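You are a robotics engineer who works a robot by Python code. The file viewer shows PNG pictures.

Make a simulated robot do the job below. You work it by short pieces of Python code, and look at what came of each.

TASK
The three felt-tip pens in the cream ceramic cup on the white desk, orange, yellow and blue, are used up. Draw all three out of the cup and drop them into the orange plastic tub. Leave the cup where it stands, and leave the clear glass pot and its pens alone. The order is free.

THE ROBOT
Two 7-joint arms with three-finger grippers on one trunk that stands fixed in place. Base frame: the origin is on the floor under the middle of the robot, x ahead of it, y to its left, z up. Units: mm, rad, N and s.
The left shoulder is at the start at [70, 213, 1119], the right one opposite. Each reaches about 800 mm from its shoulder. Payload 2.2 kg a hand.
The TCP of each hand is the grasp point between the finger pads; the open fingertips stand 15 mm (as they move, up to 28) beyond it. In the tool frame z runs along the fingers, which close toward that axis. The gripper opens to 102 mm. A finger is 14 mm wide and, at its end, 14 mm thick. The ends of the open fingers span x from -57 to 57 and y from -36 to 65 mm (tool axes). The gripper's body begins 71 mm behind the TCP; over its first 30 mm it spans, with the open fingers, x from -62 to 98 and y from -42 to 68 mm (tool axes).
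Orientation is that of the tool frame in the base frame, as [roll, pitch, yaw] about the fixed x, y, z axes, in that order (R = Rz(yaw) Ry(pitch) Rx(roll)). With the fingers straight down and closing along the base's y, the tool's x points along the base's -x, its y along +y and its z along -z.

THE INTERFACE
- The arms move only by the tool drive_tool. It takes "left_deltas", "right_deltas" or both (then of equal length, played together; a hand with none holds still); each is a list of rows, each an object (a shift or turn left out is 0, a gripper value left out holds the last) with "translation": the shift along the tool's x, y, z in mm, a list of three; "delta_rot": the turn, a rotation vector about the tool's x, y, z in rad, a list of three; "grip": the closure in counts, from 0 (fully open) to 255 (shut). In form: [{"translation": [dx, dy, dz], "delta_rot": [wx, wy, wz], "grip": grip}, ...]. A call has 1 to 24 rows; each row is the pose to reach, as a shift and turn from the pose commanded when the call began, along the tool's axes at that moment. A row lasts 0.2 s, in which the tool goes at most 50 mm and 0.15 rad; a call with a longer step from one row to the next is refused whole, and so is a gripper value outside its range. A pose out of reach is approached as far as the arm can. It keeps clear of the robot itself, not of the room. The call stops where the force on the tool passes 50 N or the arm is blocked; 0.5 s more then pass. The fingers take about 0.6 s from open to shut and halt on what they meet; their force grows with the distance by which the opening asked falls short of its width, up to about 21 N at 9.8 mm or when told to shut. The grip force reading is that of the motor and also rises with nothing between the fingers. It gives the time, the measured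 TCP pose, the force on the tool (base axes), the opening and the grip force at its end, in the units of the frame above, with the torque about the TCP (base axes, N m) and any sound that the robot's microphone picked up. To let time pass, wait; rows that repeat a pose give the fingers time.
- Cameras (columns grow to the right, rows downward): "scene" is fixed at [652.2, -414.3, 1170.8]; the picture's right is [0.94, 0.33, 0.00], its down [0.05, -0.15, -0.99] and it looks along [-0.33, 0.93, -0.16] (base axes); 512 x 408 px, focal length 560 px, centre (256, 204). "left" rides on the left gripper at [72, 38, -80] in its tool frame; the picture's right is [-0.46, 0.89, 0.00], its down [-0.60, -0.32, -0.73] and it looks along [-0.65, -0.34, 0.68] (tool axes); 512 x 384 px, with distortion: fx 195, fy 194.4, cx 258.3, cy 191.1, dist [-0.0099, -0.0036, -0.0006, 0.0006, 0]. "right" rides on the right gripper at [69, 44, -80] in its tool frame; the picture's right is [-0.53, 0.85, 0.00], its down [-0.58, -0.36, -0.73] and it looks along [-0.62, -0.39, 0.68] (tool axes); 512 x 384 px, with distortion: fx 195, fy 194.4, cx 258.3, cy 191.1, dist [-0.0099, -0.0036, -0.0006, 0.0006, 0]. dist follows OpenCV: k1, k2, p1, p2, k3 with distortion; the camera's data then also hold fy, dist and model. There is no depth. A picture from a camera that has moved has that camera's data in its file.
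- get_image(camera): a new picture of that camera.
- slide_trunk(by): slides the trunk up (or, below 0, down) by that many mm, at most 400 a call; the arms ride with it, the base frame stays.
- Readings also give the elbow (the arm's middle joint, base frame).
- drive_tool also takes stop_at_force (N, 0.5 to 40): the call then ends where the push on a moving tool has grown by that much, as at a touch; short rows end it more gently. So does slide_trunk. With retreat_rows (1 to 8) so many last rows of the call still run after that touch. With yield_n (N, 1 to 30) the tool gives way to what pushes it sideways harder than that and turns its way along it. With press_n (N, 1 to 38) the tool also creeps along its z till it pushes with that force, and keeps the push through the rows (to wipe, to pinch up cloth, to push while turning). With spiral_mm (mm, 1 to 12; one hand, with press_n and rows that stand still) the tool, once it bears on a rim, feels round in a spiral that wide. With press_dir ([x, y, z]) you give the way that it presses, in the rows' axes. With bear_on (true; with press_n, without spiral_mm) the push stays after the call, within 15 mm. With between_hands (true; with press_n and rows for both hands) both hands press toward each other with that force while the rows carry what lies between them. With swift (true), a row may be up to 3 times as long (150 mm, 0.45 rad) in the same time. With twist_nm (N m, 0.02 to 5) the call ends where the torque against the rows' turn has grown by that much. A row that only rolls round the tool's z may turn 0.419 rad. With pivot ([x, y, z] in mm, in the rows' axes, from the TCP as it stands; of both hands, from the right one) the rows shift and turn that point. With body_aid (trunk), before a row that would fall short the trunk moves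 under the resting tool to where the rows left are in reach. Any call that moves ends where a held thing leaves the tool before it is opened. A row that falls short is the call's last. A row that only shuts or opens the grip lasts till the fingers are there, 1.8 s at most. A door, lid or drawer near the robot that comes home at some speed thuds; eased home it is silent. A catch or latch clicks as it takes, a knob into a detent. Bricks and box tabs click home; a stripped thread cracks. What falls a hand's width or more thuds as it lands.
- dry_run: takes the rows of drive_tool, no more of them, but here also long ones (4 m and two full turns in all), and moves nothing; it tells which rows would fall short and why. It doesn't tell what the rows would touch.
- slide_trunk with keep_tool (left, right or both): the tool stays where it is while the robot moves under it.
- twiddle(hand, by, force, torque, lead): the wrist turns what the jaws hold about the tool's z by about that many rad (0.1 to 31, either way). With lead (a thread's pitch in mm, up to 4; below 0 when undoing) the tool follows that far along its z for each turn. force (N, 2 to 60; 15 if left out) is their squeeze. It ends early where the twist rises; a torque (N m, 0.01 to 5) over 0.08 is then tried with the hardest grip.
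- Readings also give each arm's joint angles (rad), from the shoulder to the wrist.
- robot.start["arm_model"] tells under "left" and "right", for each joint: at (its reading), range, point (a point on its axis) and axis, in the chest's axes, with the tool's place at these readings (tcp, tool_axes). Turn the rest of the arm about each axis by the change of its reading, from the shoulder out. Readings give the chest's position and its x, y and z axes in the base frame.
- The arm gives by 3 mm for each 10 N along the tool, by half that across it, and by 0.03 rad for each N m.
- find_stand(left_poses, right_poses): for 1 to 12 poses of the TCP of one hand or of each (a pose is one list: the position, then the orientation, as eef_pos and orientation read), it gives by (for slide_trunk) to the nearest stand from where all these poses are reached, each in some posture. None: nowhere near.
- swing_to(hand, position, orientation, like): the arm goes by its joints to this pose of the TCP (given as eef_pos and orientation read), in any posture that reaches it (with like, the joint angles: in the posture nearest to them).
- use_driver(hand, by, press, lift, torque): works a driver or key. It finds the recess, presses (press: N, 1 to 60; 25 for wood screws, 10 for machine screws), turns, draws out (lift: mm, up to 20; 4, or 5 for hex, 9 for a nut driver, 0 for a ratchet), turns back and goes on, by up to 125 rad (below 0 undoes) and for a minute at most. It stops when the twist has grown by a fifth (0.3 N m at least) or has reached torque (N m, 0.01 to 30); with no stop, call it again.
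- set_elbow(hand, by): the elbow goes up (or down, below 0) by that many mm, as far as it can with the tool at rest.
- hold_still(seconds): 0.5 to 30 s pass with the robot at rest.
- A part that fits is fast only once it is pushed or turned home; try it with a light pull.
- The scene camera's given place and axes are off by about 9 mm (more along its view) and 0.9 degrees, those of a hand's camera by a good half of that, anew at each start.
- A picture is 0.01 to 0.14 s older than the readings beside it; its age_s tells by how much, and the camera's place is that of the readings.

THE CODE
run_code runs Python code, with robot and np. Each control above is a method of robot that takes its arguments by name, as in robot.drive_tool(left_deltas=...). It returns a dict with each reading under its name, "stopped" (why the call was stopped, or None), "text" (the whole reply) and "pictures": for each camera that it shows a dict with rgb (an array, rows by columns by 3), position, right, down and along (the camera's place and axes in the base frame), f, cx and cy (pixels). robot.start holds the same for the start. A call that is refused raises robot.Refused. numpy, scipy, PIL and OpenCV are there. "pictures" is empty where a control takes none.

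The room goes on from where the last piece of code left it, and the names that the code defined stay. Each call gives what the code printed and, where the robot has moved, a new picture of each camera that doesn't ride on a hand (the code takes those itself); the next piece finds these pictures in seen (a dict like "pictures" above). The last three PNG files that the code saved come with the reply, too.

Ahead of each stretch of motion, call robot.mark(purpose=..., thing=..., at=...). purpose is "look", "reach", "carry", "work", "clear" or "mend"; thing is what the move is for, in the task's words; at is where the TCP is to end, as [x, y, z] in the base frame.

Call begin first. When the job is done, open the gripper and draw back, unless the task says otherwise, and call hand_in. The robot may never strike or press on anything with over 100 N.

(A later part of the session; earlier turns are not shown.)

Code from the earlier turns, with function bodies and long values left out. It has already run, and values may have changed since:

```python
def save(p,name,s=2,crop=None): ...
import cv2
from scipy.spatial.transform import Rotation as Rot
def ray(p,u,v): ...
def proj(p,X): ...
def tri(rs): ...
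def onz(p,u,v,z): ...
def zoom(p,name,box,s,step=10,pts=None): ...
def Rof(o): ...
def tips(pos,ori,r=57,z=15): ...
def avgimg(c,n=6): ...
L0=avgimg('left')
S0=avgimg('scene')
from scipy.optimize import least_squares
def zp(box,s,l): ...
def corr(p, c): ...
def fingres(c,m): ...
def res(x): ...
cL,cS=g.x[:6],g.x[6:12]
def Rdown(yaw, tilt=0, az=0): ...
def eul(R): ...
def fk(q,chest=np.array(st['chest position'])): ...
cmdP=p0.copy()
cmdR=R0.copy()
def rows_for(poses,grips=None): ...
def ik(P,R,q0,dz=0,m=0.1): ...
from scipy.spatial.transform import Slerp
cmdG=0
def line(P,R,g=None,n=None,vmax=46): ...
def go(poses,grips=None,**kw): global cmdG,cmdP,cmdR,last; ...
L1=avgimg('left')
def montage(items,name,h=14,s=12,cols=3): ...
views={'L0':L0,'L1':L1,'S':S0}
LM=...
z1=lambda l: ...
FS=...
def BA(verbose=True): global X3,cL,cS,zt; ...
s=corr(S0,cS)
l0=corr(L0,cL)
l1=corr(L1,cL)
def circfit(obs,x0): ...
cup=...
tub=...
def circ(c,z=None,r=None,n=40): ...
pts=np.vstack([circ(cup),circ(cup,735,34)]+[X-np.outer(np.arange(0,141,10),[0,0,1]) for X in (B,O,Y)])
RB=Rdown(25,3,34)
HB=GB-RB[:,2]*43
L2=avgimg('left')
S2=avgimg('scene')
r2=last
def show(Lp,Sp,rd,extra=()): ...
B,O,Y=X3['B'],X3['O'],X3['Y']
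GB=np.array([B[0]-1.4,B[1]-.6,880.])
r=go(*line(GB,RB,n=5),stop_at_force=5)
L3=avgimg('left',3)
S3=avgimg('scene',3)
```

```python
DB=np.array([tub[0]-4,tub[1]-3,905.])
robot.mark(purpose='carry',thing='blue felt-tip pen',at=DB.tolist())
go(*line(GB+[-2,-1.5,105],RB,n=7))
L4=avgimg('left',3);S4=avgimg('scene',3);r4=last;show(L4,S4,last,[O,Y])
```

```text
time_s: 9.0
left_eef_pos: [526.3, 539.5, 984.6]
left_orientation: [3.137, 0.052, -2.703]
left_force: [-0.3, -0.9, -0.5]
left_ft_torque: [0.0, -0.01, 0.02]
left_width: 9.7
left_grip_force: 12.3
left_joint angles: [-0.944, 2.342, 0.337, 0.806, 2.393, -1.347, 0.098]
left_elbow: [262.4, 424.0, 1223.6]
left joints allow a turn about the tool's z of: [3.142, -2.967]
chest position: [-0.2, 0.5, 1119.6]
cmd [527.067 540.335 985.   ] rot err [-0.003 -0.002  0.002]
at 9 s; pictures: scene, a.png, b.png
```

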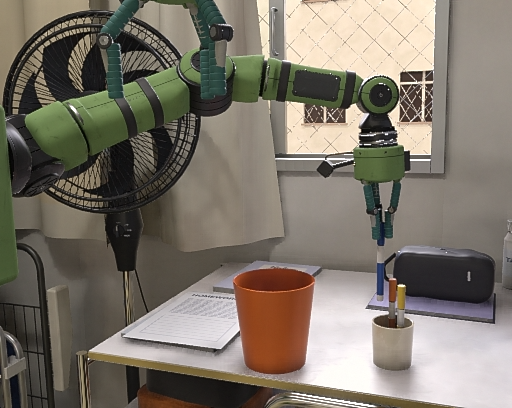

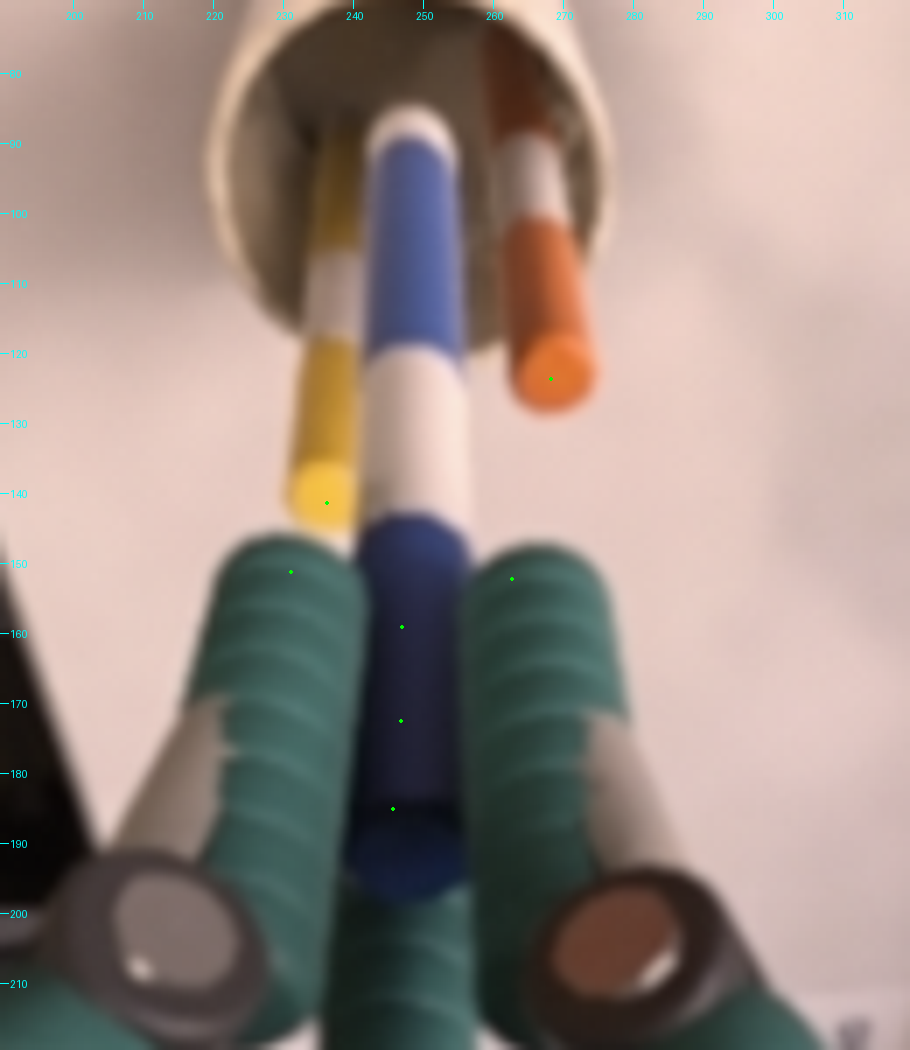

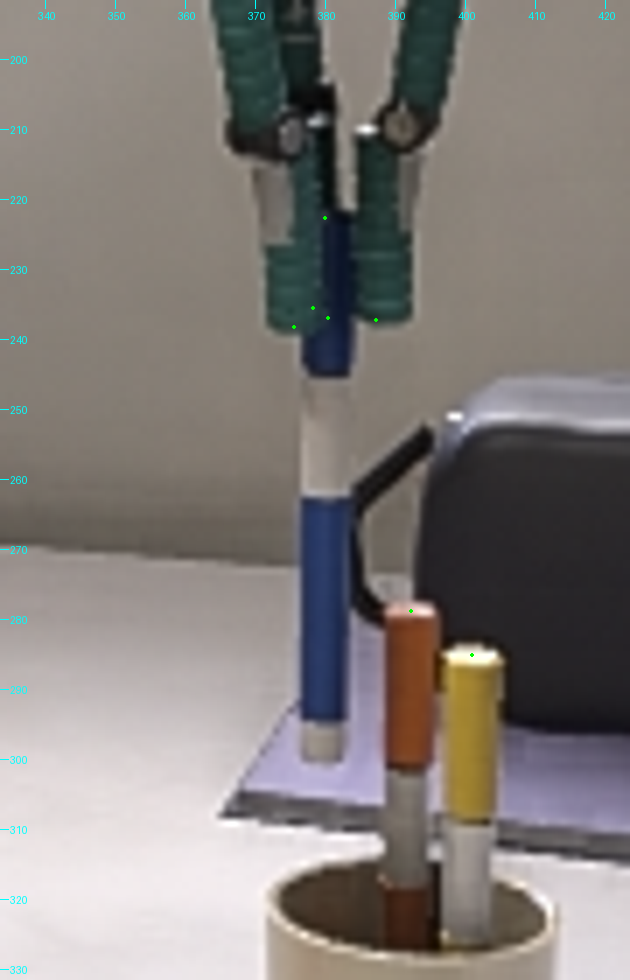

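```python
from scipy.interpolate import PchipInterpolator
def curve(wps,R,g=None,vmax=42,n=None,ru=(0,1)):
    W=np.vstack([cmdP]+[np.array(w,float) for w in wps]);sd=np.r_[0,np.cumsum(np.linalg.norm(np.diff(W,axis=0),axis=1))]
    f=PchipInterpolator(sd/sd[-1],W)
    if n is None:n=int(np.ceil(1.5*sd[-1]/vmax))
    t=np.arange(1,n+1)/n;u=3*t**2-2*t**3;sl=Slerp([0,1],Rot.from_matrix([cmdR,R]))
    return [(f(k),sl(float(np.clip((k-ru[0])/(ru[1]-ru[0]),0,1))).as_matrix()) for k in u],(None if g is None else [cmdG+(g-cmdG)*k for k in t])
RT=Rdown(25,10,34)
DB=np.array([tub[0]-15,tub[1]-9,900.])
ps,_=curve([[503,533,1033],[440,511,1060],[375,488,1050],[342,477,995],DB],RT)
for P,R in ps:
    b=P+R@RB.T@np.array([1.5,1,-139]);print(b.round(),round(np.linalg.norm(b[:2]-tub[:2])))
t=robot.dry_run(left_deltas=rows_for(ps))['text'];print(t)
if t.startswith('every'):
    robot.mark(purpose='carry',thing='blue felt-tip pen',at=DB.tolist())
    go(ps)
    L5=avgimg('left',2);save(L5,'a.png')
```

```text
[527. 541. 853.] 183
[522. 540. 870.] 178
[510. 536. 890.] 165
[488. 529. 908.] 143
[454. 518. 921.] 107
[417. 505. 919.] 67
[383. 494. 911.] 31
[359. 486. 879.] 7
[353. 485. 843.] 1
[353. 485. 812.] 1
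[353. 486. 786.] 1
[353. 486. 769.] 1
[353. 486. 762.] 2
every row is in reach
time_s: 12.0
left_eef_pos: [339.7, 476.0, 898.8]
left_orientation: [3.118, 0.17, -2.709]
left_force: [0.1, -0.1, 0.2]
left_ft_torque: [-0.03, 0.02, -0.01]
left_width: 9.7
left_grip_force: 12.8
left_joint angles: [0.201, 2.061, -0.618, 2.096, 1.684, -0.906, 0.771]
left_elbow: [66.1, 487.6, 1248.2]
left joints allow a turn about the tool's z of: [3.665, -2.793]
chest position: [-0.3, 0.7, 1119.2]
cmd [337.729 475.722 900.   ] rot err [-0.005  0.    -0.002]
at 12 s; pictures: scene, a.png
```

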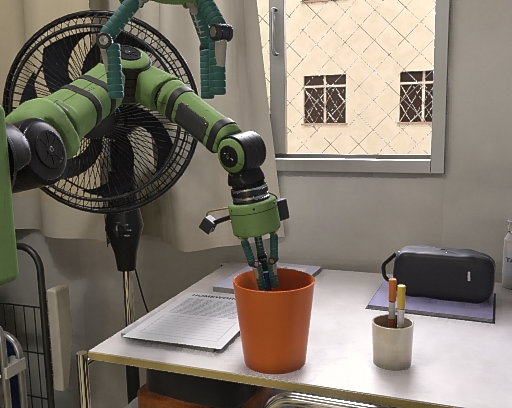

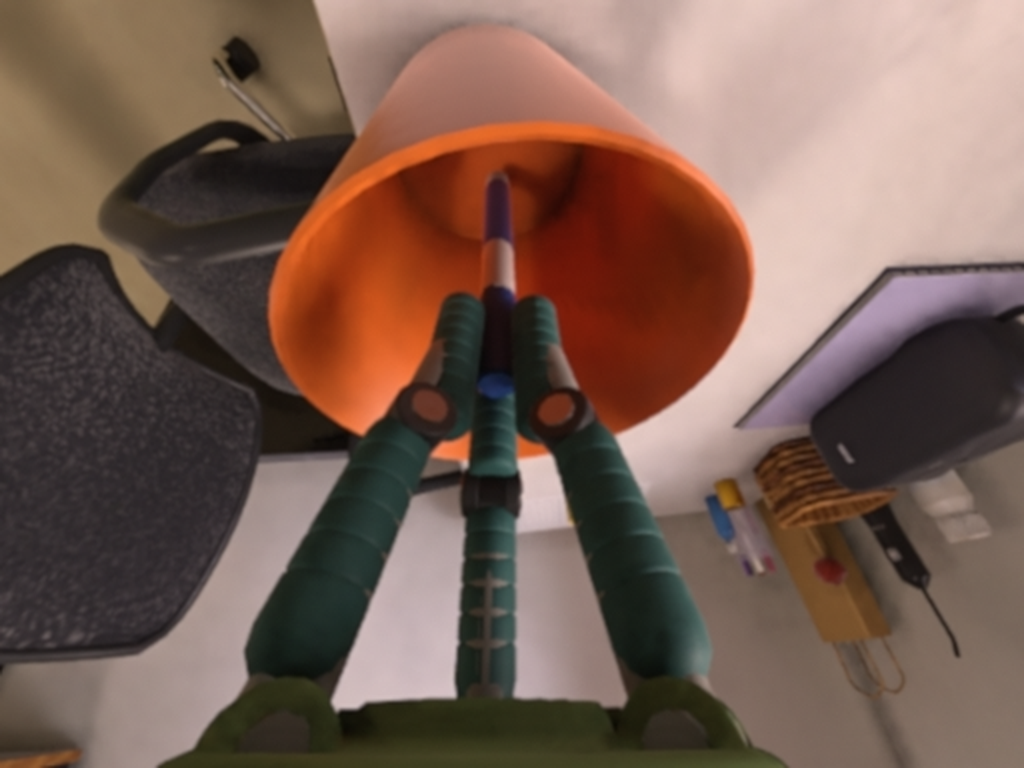

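```python
robot.mark(purpose='clear',thing='blue felt-tip pen',at=DB.tolist())
go([(DB,RT)],[163])
L6=avgimg('left',1);save(L6,'a.png')
def azv(a):return np.array([np.cos(np.radians(a)),np.sin(np.radians(a)),0])
RO=Rdown(25,8.5,22);GO=O-azv(25)*5.5;GO[2]=881;HO=GO+[-1,-.5,42]
print(np.linalg.norm(GO-213.5*RO[:,2]-[70,213.8,1119.7]),np.linalg.norm(GB-213.5*RB[:,2]-[70,213.8,1119.7]))
psO,_=curve([[350,480,940],[420,512,968],[515,547,958],HO],RO)
print(robot.dry_run(left_deltas=rows_for(psO+[(GO,RO),(GO+[0,0,100],RO)]))['text'])
for P,R in psO:print(P.round())
```

```text
time_s: 12.6
left_eef_pos: [339.6, 475.9, 898.4]
left_orientation: [3.118, 0.17, -2.709]
left_force: [0.0, 0.0, -0.2]
left_mean force: [0.3, 0.12, 0.01]
left_ft_torque: [0.02, 0.03, 0.01]
left_width: 34.8
left_grip_force: 0.0
left_joint angles: [0.201, 2.061, -0.62, 2.096, 1.684, -0.904, 0.771]
left_elbow: [66.1, 487.6, 1248.2]
left joints allow a turn about the tool's z of: [3.665, -2.793]
chest position: [-0.2, 0.5, 1119.2]
cmd [337.729 475.722 900.   ] rot err [-0.005  0.    -0.002]
554.2641518792525 553.6893188027136
every row is in reach
[339. 476. 909.]
[345. 478. 930.]
[359. 484. 948.]
[392. 499. 964.]
[430. 516. 968.]
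[470. 531. 965.]
[505. 543. 960.]
[526. 551. 950.]
[537. 556. 931.]
[541. 558. 923.]
at 13 s; pictures: scene, a.png
```

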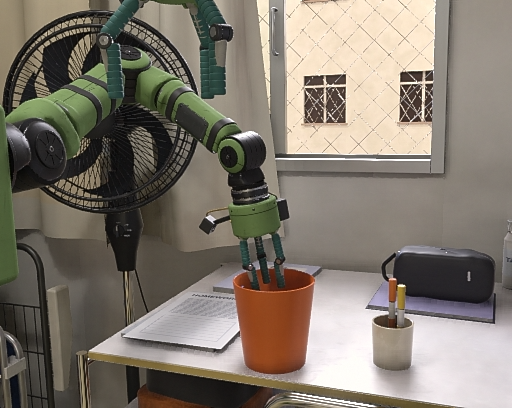

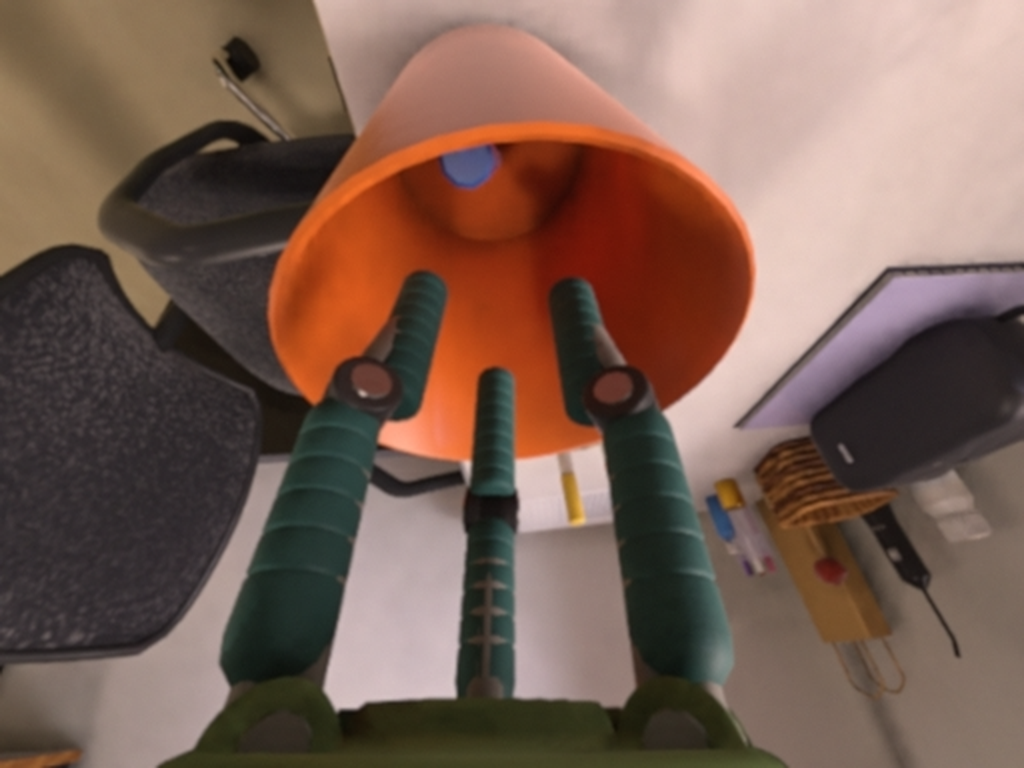

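```python
robot.mark(purpose='reach',thing='orange felt-tip pen',at=GO.tolist())
go(psO)
L7=avgimg('left',3);S7=avgimg('scene',3);show(L7,S7,last,[O,Y])
```

```text
time_s: 15.7
left_eef_pos: [543.0, 559.2, 921.9]
left_orientation: [-3.134, 0.146, -2.703]
left_force: [0.1, -0.1, -0.4]
left_ft_torque: [0.03, 0.02, 0.02]
left_width: 34.8
left_grip_force: 0.0
left_joint angles: [-1.1, 2.26, 0.478, 0.819, 2.288, -1.159, 0.112]
left_elbow: [263.9, 438.1, 1188.4]
left joints allow a turn about the tool's z of: [3.142, -2.967]
chest position: [-0.3, 0.4, 1119.2]
cmd [540.907 557.557 923.   ] rot err [-0.001  0.002  0.002]
at 16 s; pictures: scene, a.png, b.png
```

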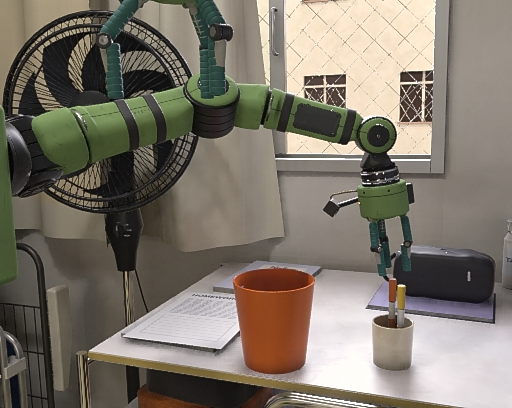

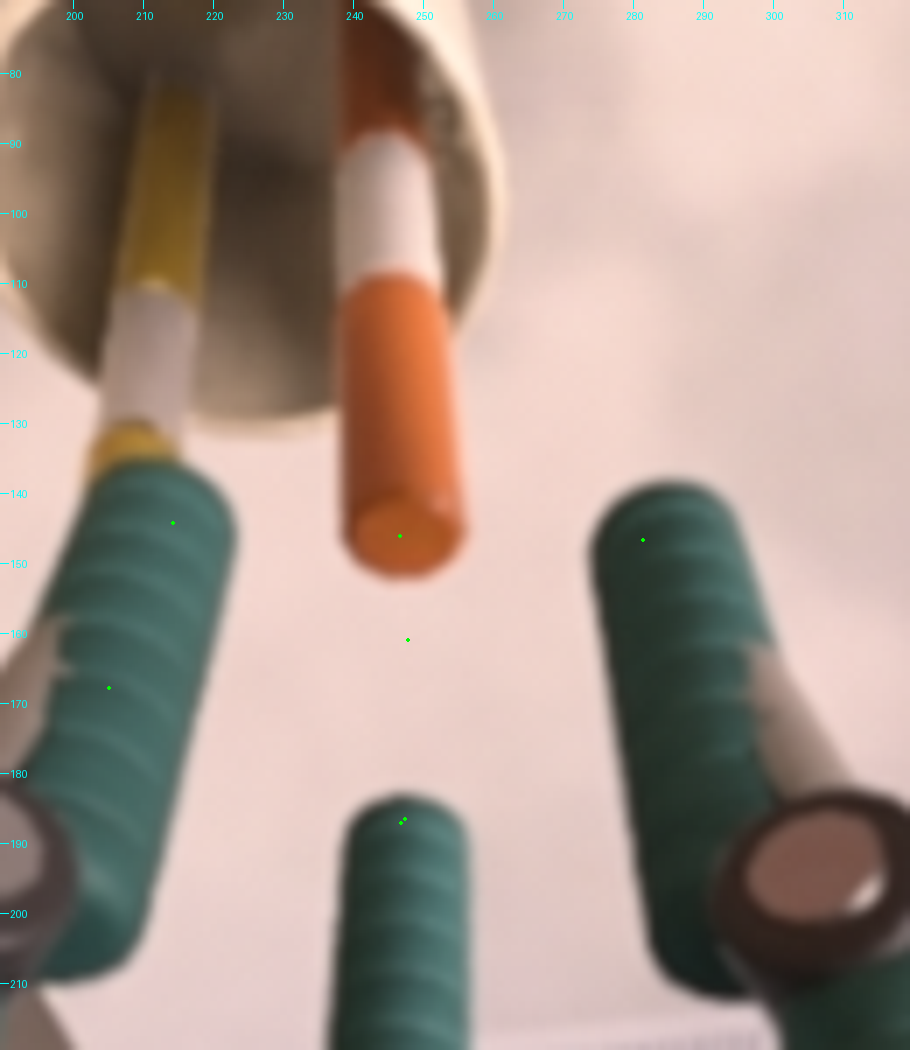

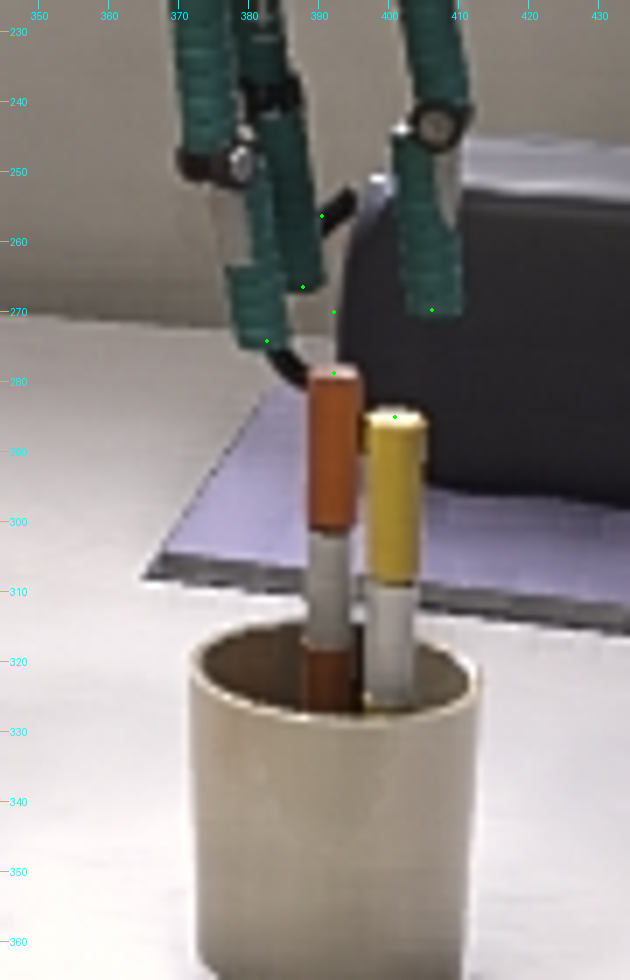

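```python
GO=GO+[-1.2,-.8,0]
robot.mark(purpose='reach',thing='orange felt-tip pen',at=GO.tolist())
r=go(*line(GO,RO,n=5),stop_at_force=5)
if r['stopped'] is None and np.linalg.norm(np.array(r['left_eef_pos'])-GO)<4.5:
    go([(GO,RO)]*3,[192,216,240])
L8=avgimg('left',3);S8=avgimg('scene',3);show(L8,S8,last,np.vstack([O,Y,circ(cup)]))
```

```text
time_s: 18.0
left_eef_pos: [542.8, 558.5, 880.3]
left_orientation: [-3.134, 0.148, -2.703]
left_force: [-0.2, 1.0, 0.6]
left_ft_torque: [0.03, -0.02, -0.01]
left_width: 34.8
left_grip_force: 0.1
left_joint angles: [-1.162, 2.304, 0.339, 0.824, 2.456, -1.03, 0.061]
left_elbow: [270.4, 432.5, 1176.4]
left joints allow a turn about the tool's z of: [2.967, -2.967]
chest position: [-0.3, 0.4, 1119.7]
cmd [540.707 557.257 881.   ] rot err [0.    0.    0.002]
time_s: 19.4
left_eef_pos: [542.9, 558.4, 880.1]
left_orientation: [-3.134, 0.148, -2.703]
left_force: [-0.2, 0.6, -0.6]
left_mean force: [-0.26, 0.13, -0.06]
left_ft_torque: [-0.02, -0.01, -0.02]
left_width: 10.2
left_grip_force: 13.9
left_joint angles: [-1.161, 2.302, 0.339, 0.826, 2.454, -1.028, 0.063]
left_elbow: [270.4, 432.5, 1176.4]
left joints allow a turn about the tool's z of: [2.967, -2.967]
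chest position: [-0.2, 0.5, 1119.7]
cmd [540.707 557.257 881.   ] rot err [0.    0.    0.002]
at 19 s; pictures: scene, a.png, b.png
```

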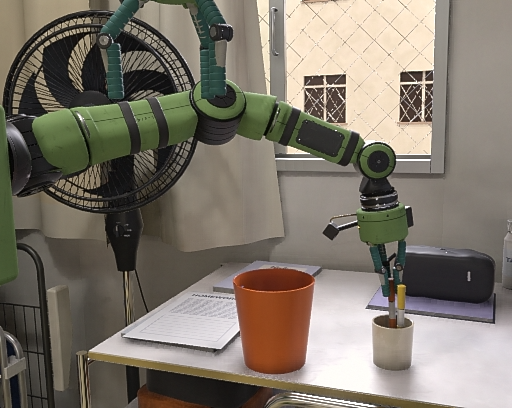

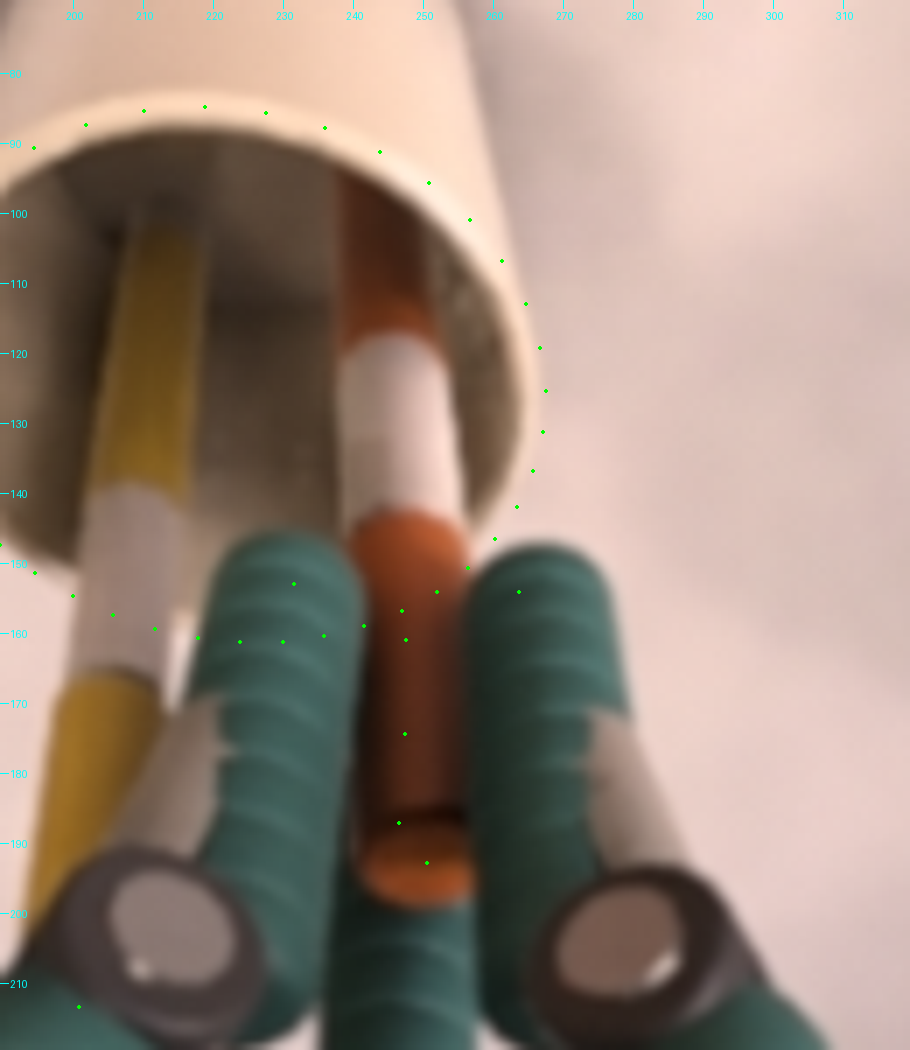

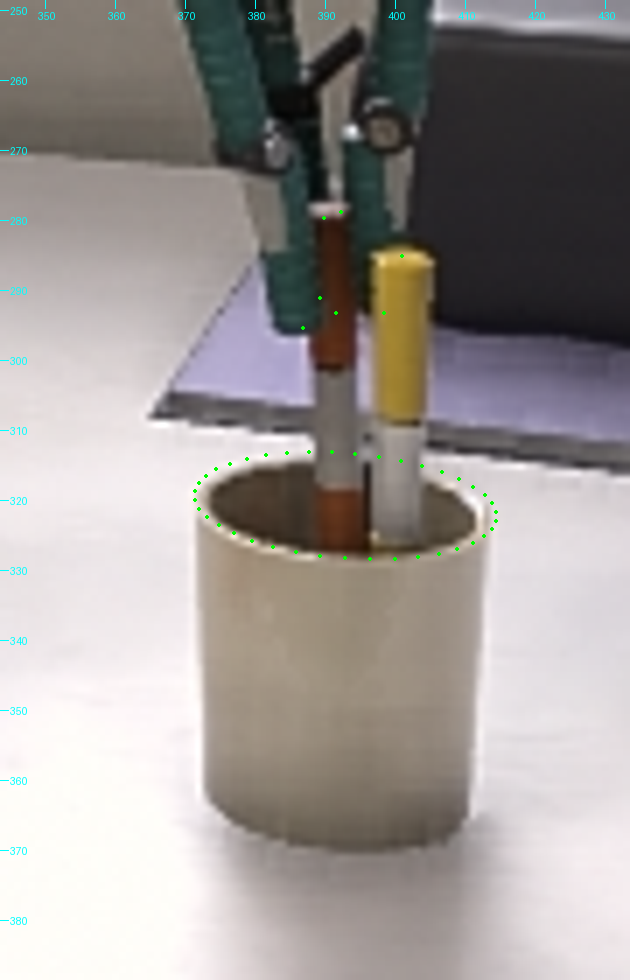

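```python
RT2=Rdown(25,12,15);DO=np.array([338,503,903.])
ps,_=curve([[535,554,968],[512,545,1035],[445,525,1062],[378,508,1050],[344,503,995],DO],RT2,n=19)
for P,R in ps:
    b=P+R@RO.T@np.array([9,2,-139]);print(b.round(),round(np.linalg.norm(b[:2]-cup[:2])),round(np.linalg.norm(b[:2]-tub[:2])))
t=robot.dry_run(left_deltas=rows_for(ps))['text'];print(t)
if t.startswith('every'):
    robot.mark(purpose='carry',thing='orange felt-tip pen',at=DO.tolist())
    go(ps)
    L9=avgimg('left',2);save(L9,'a.png')
```

```text
[550. 559. 746.] 18 211
[550. 559. 757.] 18 211
[549. 559. 773.] 18 210
[548. 558. 795.] 17 209
[546. 556. 821.] 16 207
[542. 554. 852.] 16 202
[531. 550. 884.] 22 190
[513. 543. 905.] 39 171
[479. 533. 920.] 73 136
[444. 523. 923.] 109 99
[408. 513. 917.] 146 62
[383. 508. 904.] 172 38
[364. 505. 873.] 191 24
[359. 505. 844.] 196 21
[357. 505. 819.] 198 21
[356. 505. 797.] 199 20
[356. 505. 780.] 199 20
[356. 505. 769.] 199 20
[356. 505. 765.] 199 20
every row is in reach
time_s: 23.6
left_eef_pos: [338.4, 502.9, 901.7]
left_orientation: [-3.101, 0.203, -2.696]
left_force: [0.8, -0.1, -1.0]
left_ft_torque: [0.01, 0.03, -0.03]
left_width: 10.2
left_grip_force: 13.5
left_joint angles: [0.276, 2.082, -0.747, 2.012, 1.803, -0.813, 0.583]
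left_elbow: [54.5, 484.2, 1252.4]
left joints allow a turn about the tool's z of: [3.491, -3.142]
chest position: [-1.6, -0.5, 1120.4]
cmd [338. 503. 903.] rot err [-0.005  0.001  0.005]
at 24 s; pictures: scene, a.png
```

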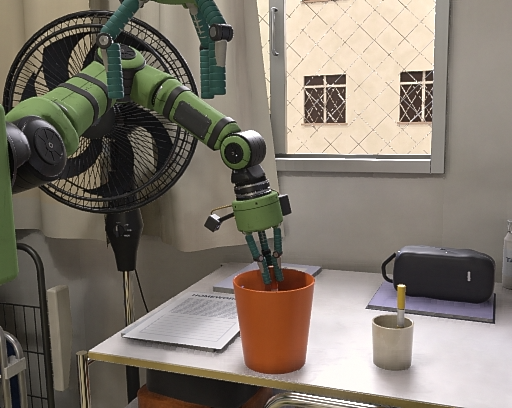

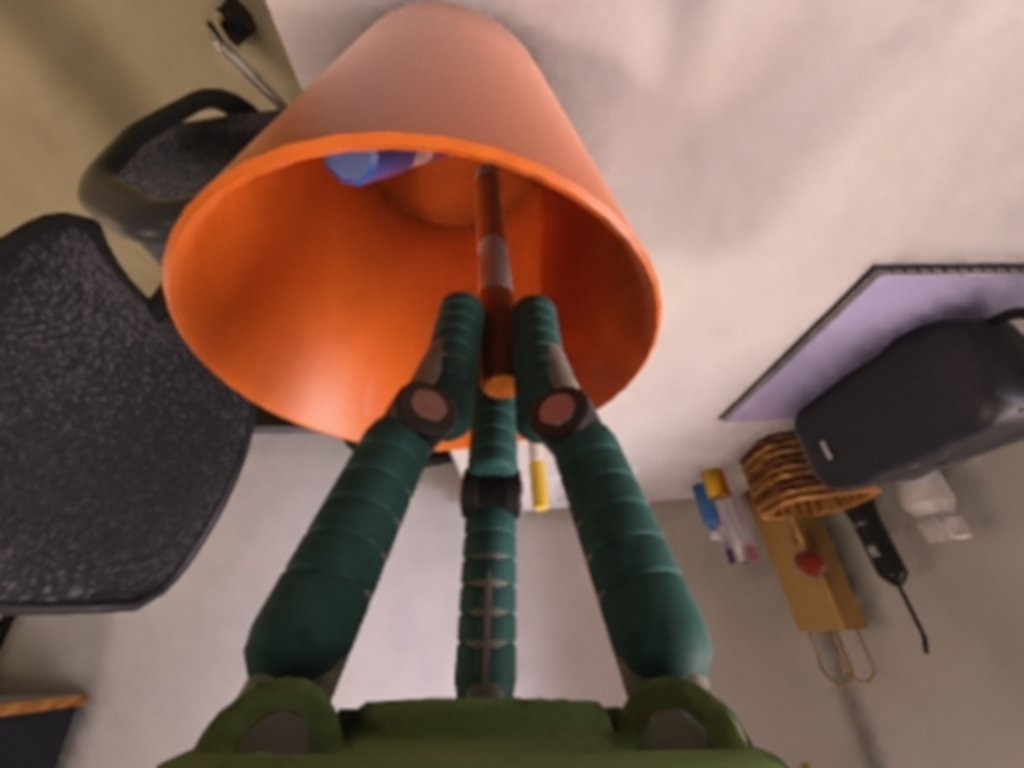

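```python
robot.mark(purpose='clear',thing='orange felt-tip pen',at=DO.tolist())
go([(DO,RT2)],[163])
L10=avgimg('left',1);save(L10,'a.png')
RY=Rdown(25,8,42);GY=Y-azv(40)*7;GY[2]=881;HY=GY+[-.5,-.5,42]
print(np.linalg.norm(GY-213.5*RY[:,2]-[70,213.8,1119.7]))
psY,_=curve([[350,504,942],[425,510,968],[530,519,958],HY],RY)
print(robot.dry_run(left_deltas=rows_for(psY+[(GY,RY),(GY+[0,0,100],RY)]))['text'])
```

```text
time_s: 24.4
left_eef_pos: [338.6, 503.0, 901.7]
left_orientation: [-3.101, 0.203, -2.696]
left_force: [0.2, -0.3, 0.5]
left_mean force: [-0.06, 0.0, -0.2]
left_ft_torque: [0.0, -0.02, 0.04]
left_width: 34.8
left_grip_force: 0.1
left_joint angles: [0.276, 2.082, -0.747, 2.012, 1.801, -0.813, 0.583]
left_elbow: [54.5, 484.2, 1252.4]
left joints allow a turn about the tool's z of: [3.491, -3.142]
chest position: [-1.6, -0.5, 1120.4]
cmd [338. 503. 903.] rot err [-0.005  0.001  0.005]
549.9143977946026
every row is in reach
at 25 s; pictures: scene, a.png
```

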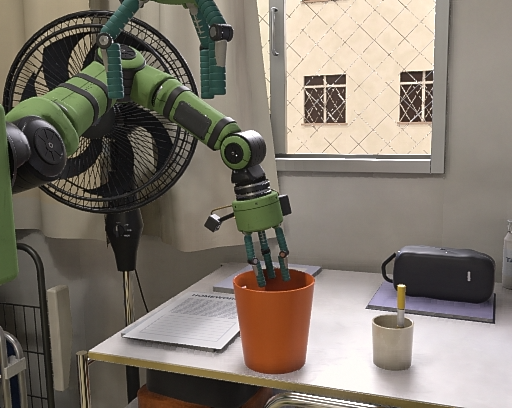

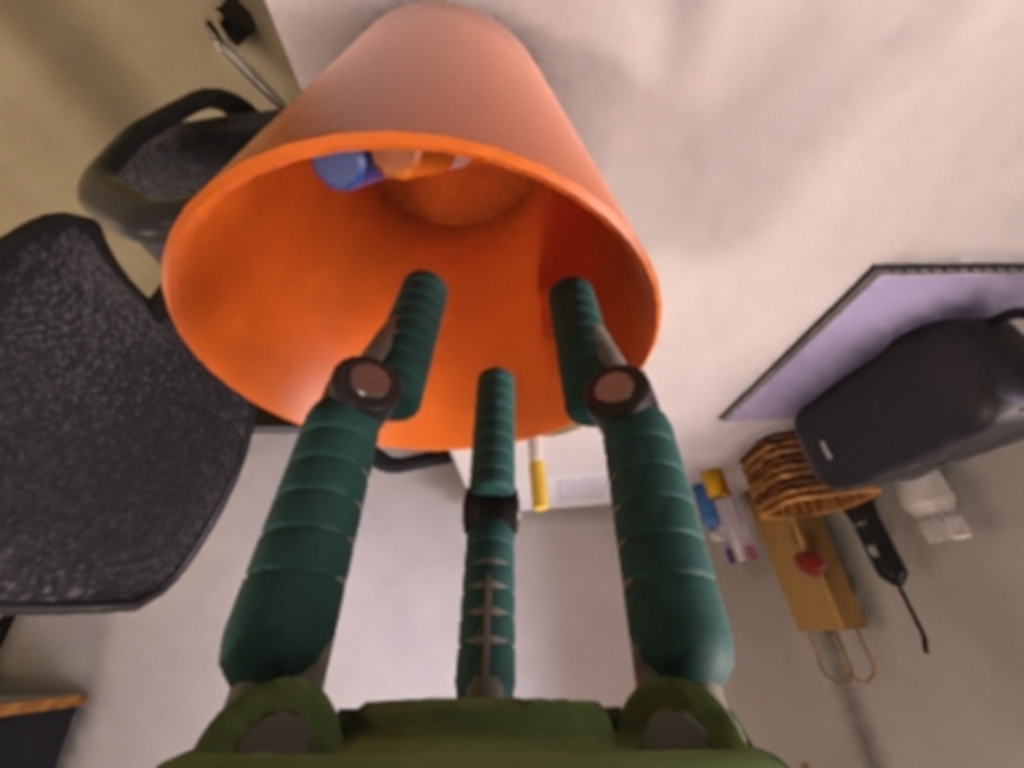

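```python
Sx=avgimg('scene',3)
d=np.abs(Sx['rgb'][283:325,398:406]-S0['rgb'][283:325,398:406]).mean();print('yellow change',d)
zoom(Sx,'c.png',(360,270,430,380),5,pts=proj(corr(Sx,cS),[Y]))
robot.mark(purpose='reach',thing='yellow felt-tip pen',at=GY.tolist())
r=go(psY)
Lh=avgimg('left',1);u,v=proj(corr(Lh,cL),Y)[0].round().astype(int)
px=Lh['rgb'][v-3:v+4,u-4:u+5].reshape(-1,3);ok=((px[:,0]-px[:,2]>50)&(px[:,1]-px[:,2]>25)).mean();print('yellow at prediction',ok)
if r['stopped'] is None and ok>.9:
    r=go(*line(GY,RY,n=5),stop_at_force=5)
    if r['stopped'] is None and np.linalg.norm(np.array(r['left_eef_pos'])-GY)<4.5:
        go([(GY,RY)]*3,[192,216,240])
L11=avgimg('left',3);S11=avgimg('scene',3);show(L11,S11,last,np.vstack([Y,circ(cup)]))
```

```text
yellow change 2.1582341269841265
time_s: 27.4
left_eef_pos: [561.9, 521.5, 921.9]
left_orientation: [3.102, 0.136, -2.708]
left_force: [-0.2, 0.3, 0.3]
left_ft_torque: [0.02, 0.02, 0.04]
left_width: 34.8
left_grip_force: 0.1
left_joint angles: [-1.105, 2.354, 0.463, 0.866, 2.272, -1.147, 0.229]
left_elbow: [278.3, 418.5, 1198.1]
left joints allow a turn about the tool's z of: [3.142, -2.967]
chest position: [0.6, -0.4, 1120.2]
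cmd [559.511 520.764 923.   ] rot err [-0.    -0.003 -0.   ]
yellow at prediction 1.0
time_s: 29.6
left_eef_pos: [560.5, 521.5, 880.4]
left_orientation: [3.101, 0.137, -2.709]
left_force: [-0.1, -0.9, 0.9]
left_ft_torque: [-0.01, -0.01, -0.03]
left_width: 34.8
left_grip_force: 0.0
left_joint angles: [-1.157, 2.414, 0.286, 0.866, 2.471, -1.011, 0.166]
left_elbow: [291.5, 408.9, 1188.3]
left joints allow a turn about the tool's z of: [3.142, -2.967]
chest position: [0.7, -0.3, 1120.5]
cmd [560.011 521.264 881.   ] rot err [ 0.001 -0.003 -0.001]
time_s: 31.4
left_eef_pos: [560.5, 521.5, 880.8]
left_orientation: [3.101, 0.137, -2.709]
left_force: [0.1, -0.8, 0.3]
left_mean force: [-0.07, 0.08, 0.03]
left_ft_torque: [0.01, 0.02, 0.0]
left_width: 10.8
left_grip_force: 13.1
left_joint angles: [-1.157, 2.416, 0.286, 0.866, 2.471, -1.012, 0.168]
left_elbow: [291.5, 408.9, 1188.3]
left joints allow a turn about the tool's z of: [3.142, -2.967]
chest position: [0.6, -0.3, 1120.5]
cmd [560.011 521.264 881.   ] rot err [ 0.001 -0.003 -0.001]
at 31 s; pictures: scene, c.png, a.png, b.png
```

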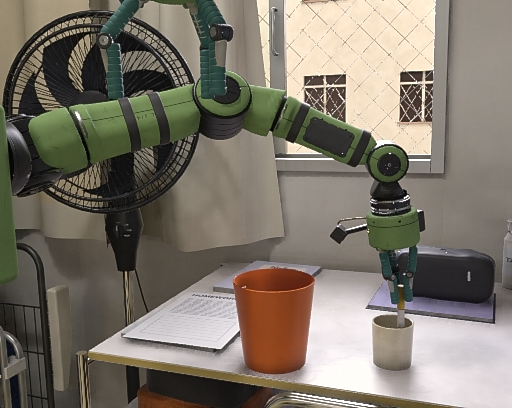

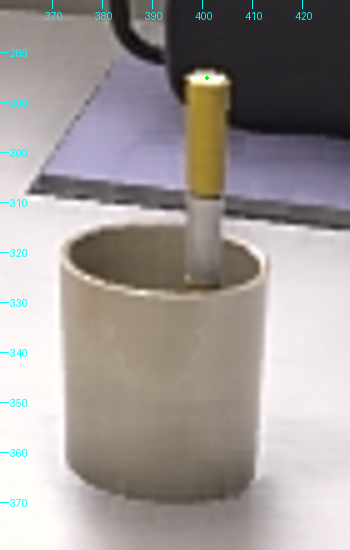

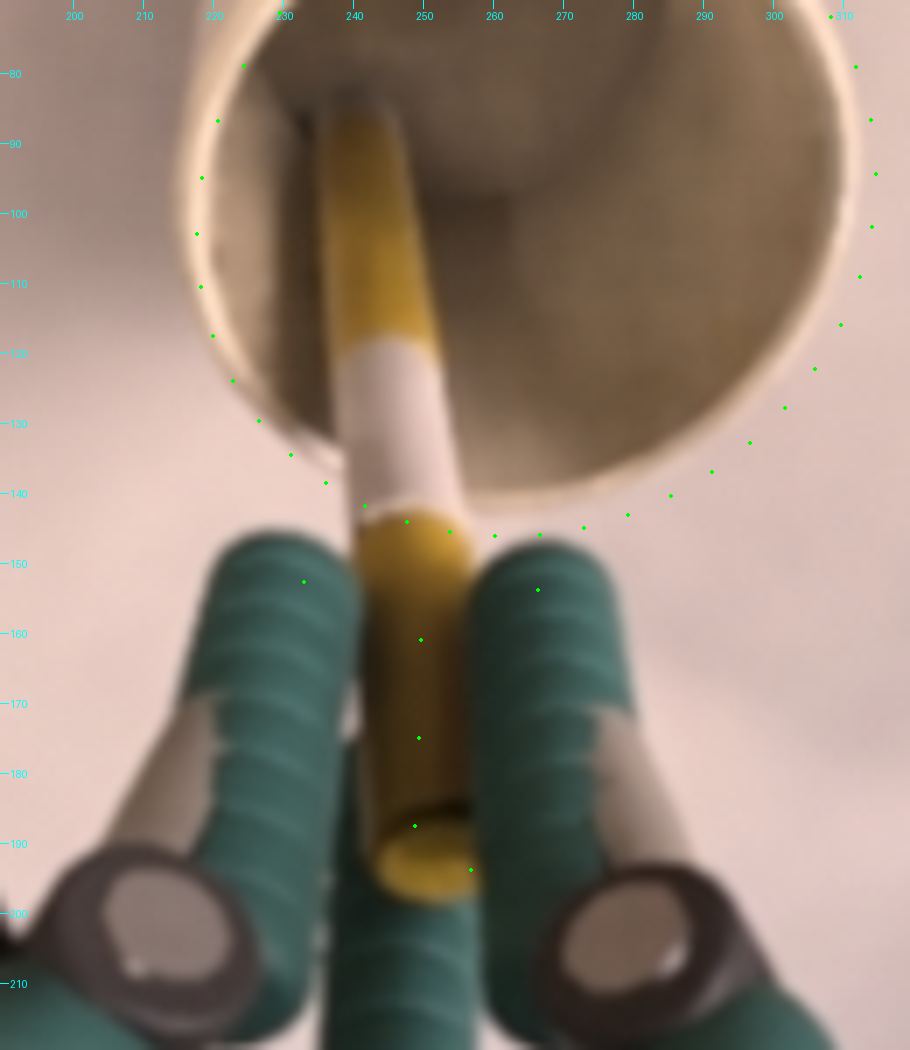

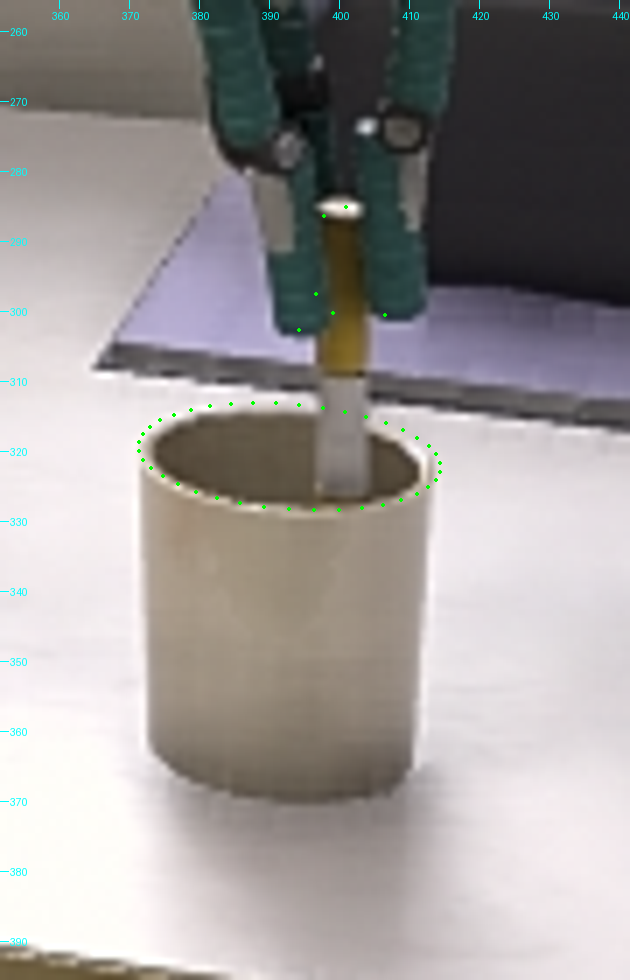

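```python
RT3=Rdown(25,13,30);DY=np.array([348,462,903.])
ps,_=curve([[553,521,968],[528,513,1035],[455,492,1062],[388,473,1050],[354,464,995],DY],RT3,n=19)
for P,R in ps:
    b=P+R@RY.T@np.array([7,3,-139]);print(b.round(),round(np.linalg.norm(b[:2]-cup[:2])),round(np.linalg.norm(b[:2]-tub[:2])))
t=robot.dry_run(left_deltas=rows_for(ps))['text'];print(t)
if t.startswith('every'):
    robot.mark(purpose='carry',thing='yellow felt-tip pen',at=DY.tolist())
    go(ps)
    L12=avgimg('left',2);save(L12,'a.png')
```

```text
[567. 524. 746.] 23 218
[567. 524. 757.] 23 218
[567. 524. 774.] 23 218
[566. 524. 796.] 22 216
[563. 525. 822.] 20 214
[558. 523. 853.] 19 209
[546. 519. 886.] 23 197
[527. 513. 906.] 38 176
[492. 503. 920.] 71 141
[457. 493. 923.] 107 104
[421. 483. 917.] 144 68
[395. 475. 905.] 170 43
[376. 471. 875.] 189 27
[370. 469. 846.] 195 24
[369. 468. 820.] 197 23
[368. 468. 798.] 198 23
[368. 468. 781.] 198 23
[368. 468. 769.] 198 23
[368. 468. 765.] 198 23
every row is in reach
time_s: 35.6
left_eef_pos: [350.0, 461.8, 902.2]
left_orientation: [3.127, 0.224, -2.706]
left_force: [0.3, 0.5, -0.7]
left_ft_torque: [0.01, 0.05, 0.03]
left_width: 10.8
left_grip_force: 12.8
left_joint angles: [0.239, 2.023, -0.6, 2.147, 1.585, -0.929, 0.88]
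left_elbow: [63.1, 492.7, 1239.8]
left joints allow a turn about the tool's z of: [3.84, -2.094]
chest position: [0.7, -0.3, 1120.3]
cmd [348. 462. 903.] rot err [-0.006 -0.     0.   ]
at 36 s; pictures: scene, a.png
```

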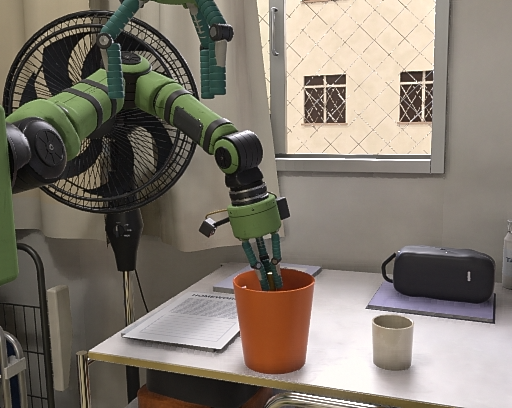

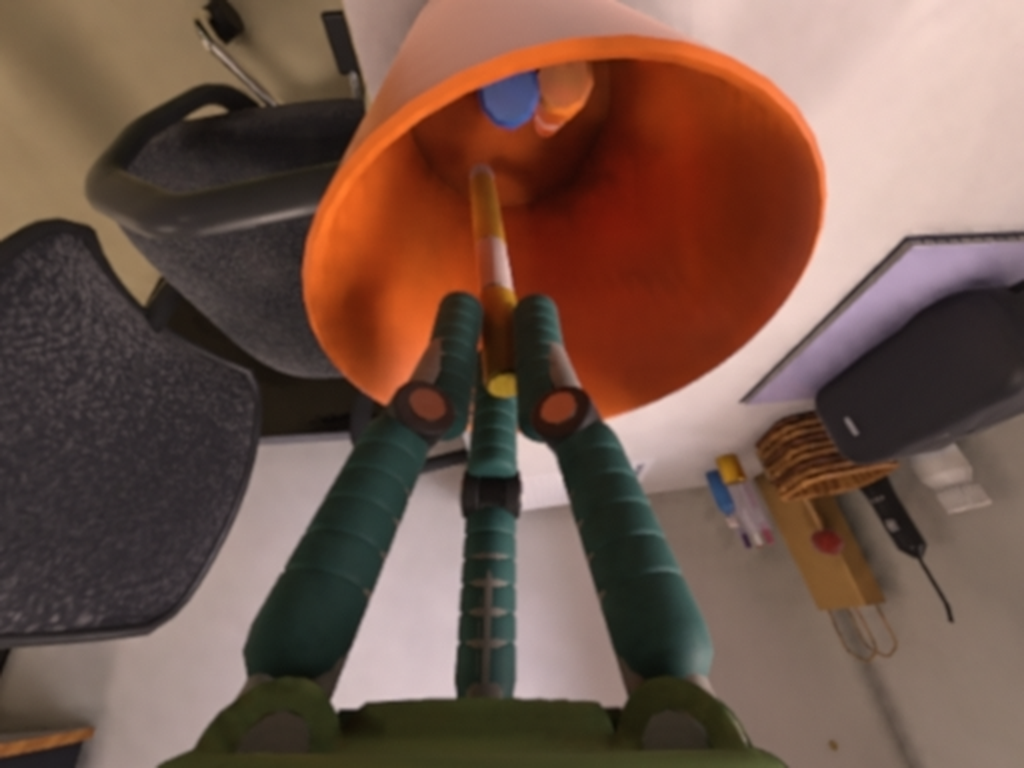

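```python
END=[330,440,1080]
robot.mark(purpose='clear',thing='yellow felt-tip pen',at=END)
go([(DY,RT3)],[163])
ps,_=line(END,Rdown(25,0,0),n=7)
go(ps,[163,163,163,125,80,35,0])
L13=avgimg('left',3);S13=avgimg('scene',3);save(L13,'a.png');save(S13,'b.png')
c=proj(corr(L13,cL),[tub[0],tub[1],850])[0].astype(int)
zoom(L13,'c.png',(c[0]-80,0,c[0]+80,170),6,step=20)
```

```text
time_s: 36.4
left_eef_pos: [349.9, 461.9, 902.1]
left_orientation: [3.127, 0.224, -2.706]
left_force: [0.1, 0.6, -0.8]
left_mean force: [0.12, -0.17, 0.11]
left_ft_torque: [0.0, 0.0, 0.01]
left_width: 34.9
left_grip_force: 0.0
left_joint angles: [0.239, 2.023, -0.6, 2.147, 1.585, -0.929, 0.88]
left_elbow: [63.1, 492.7, 1239.8]
left joints allow a turn about the tool's z of: [3.84, -2.094]
chest position: [0.6, -0.3, 1120.3]
cmd [348. 462. 903.] rot err [-0.006 -0.     0.   ]
time_s: 38.4
left_eef_pos: [332.3, 439.7, 1078.4]
left_orientation: [-3.139, 0.005, -2.7]
left_force: [0.3, -0.7, -0.1]
left_ft_torque: [0.02, -0.03, -0.01]
left_width: 99.2
left_grip_force: 0.0
left_joint angles: [0.262, 2.201, -0.182, 1.892, 2.187, -1.496, 0.595]
left_elbow: [50.9, 459.9, 1293.7]
left joints allow a turn about the tool's z of: [3.84, -2.618]
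chest position: [0.5, -0.2, 1120.4]
cmd [ 330.  440. 1080.] rot err [-0.    -0.006  0.005]
at 38 s; pictures: scene, a.png, b.png, c.png
```

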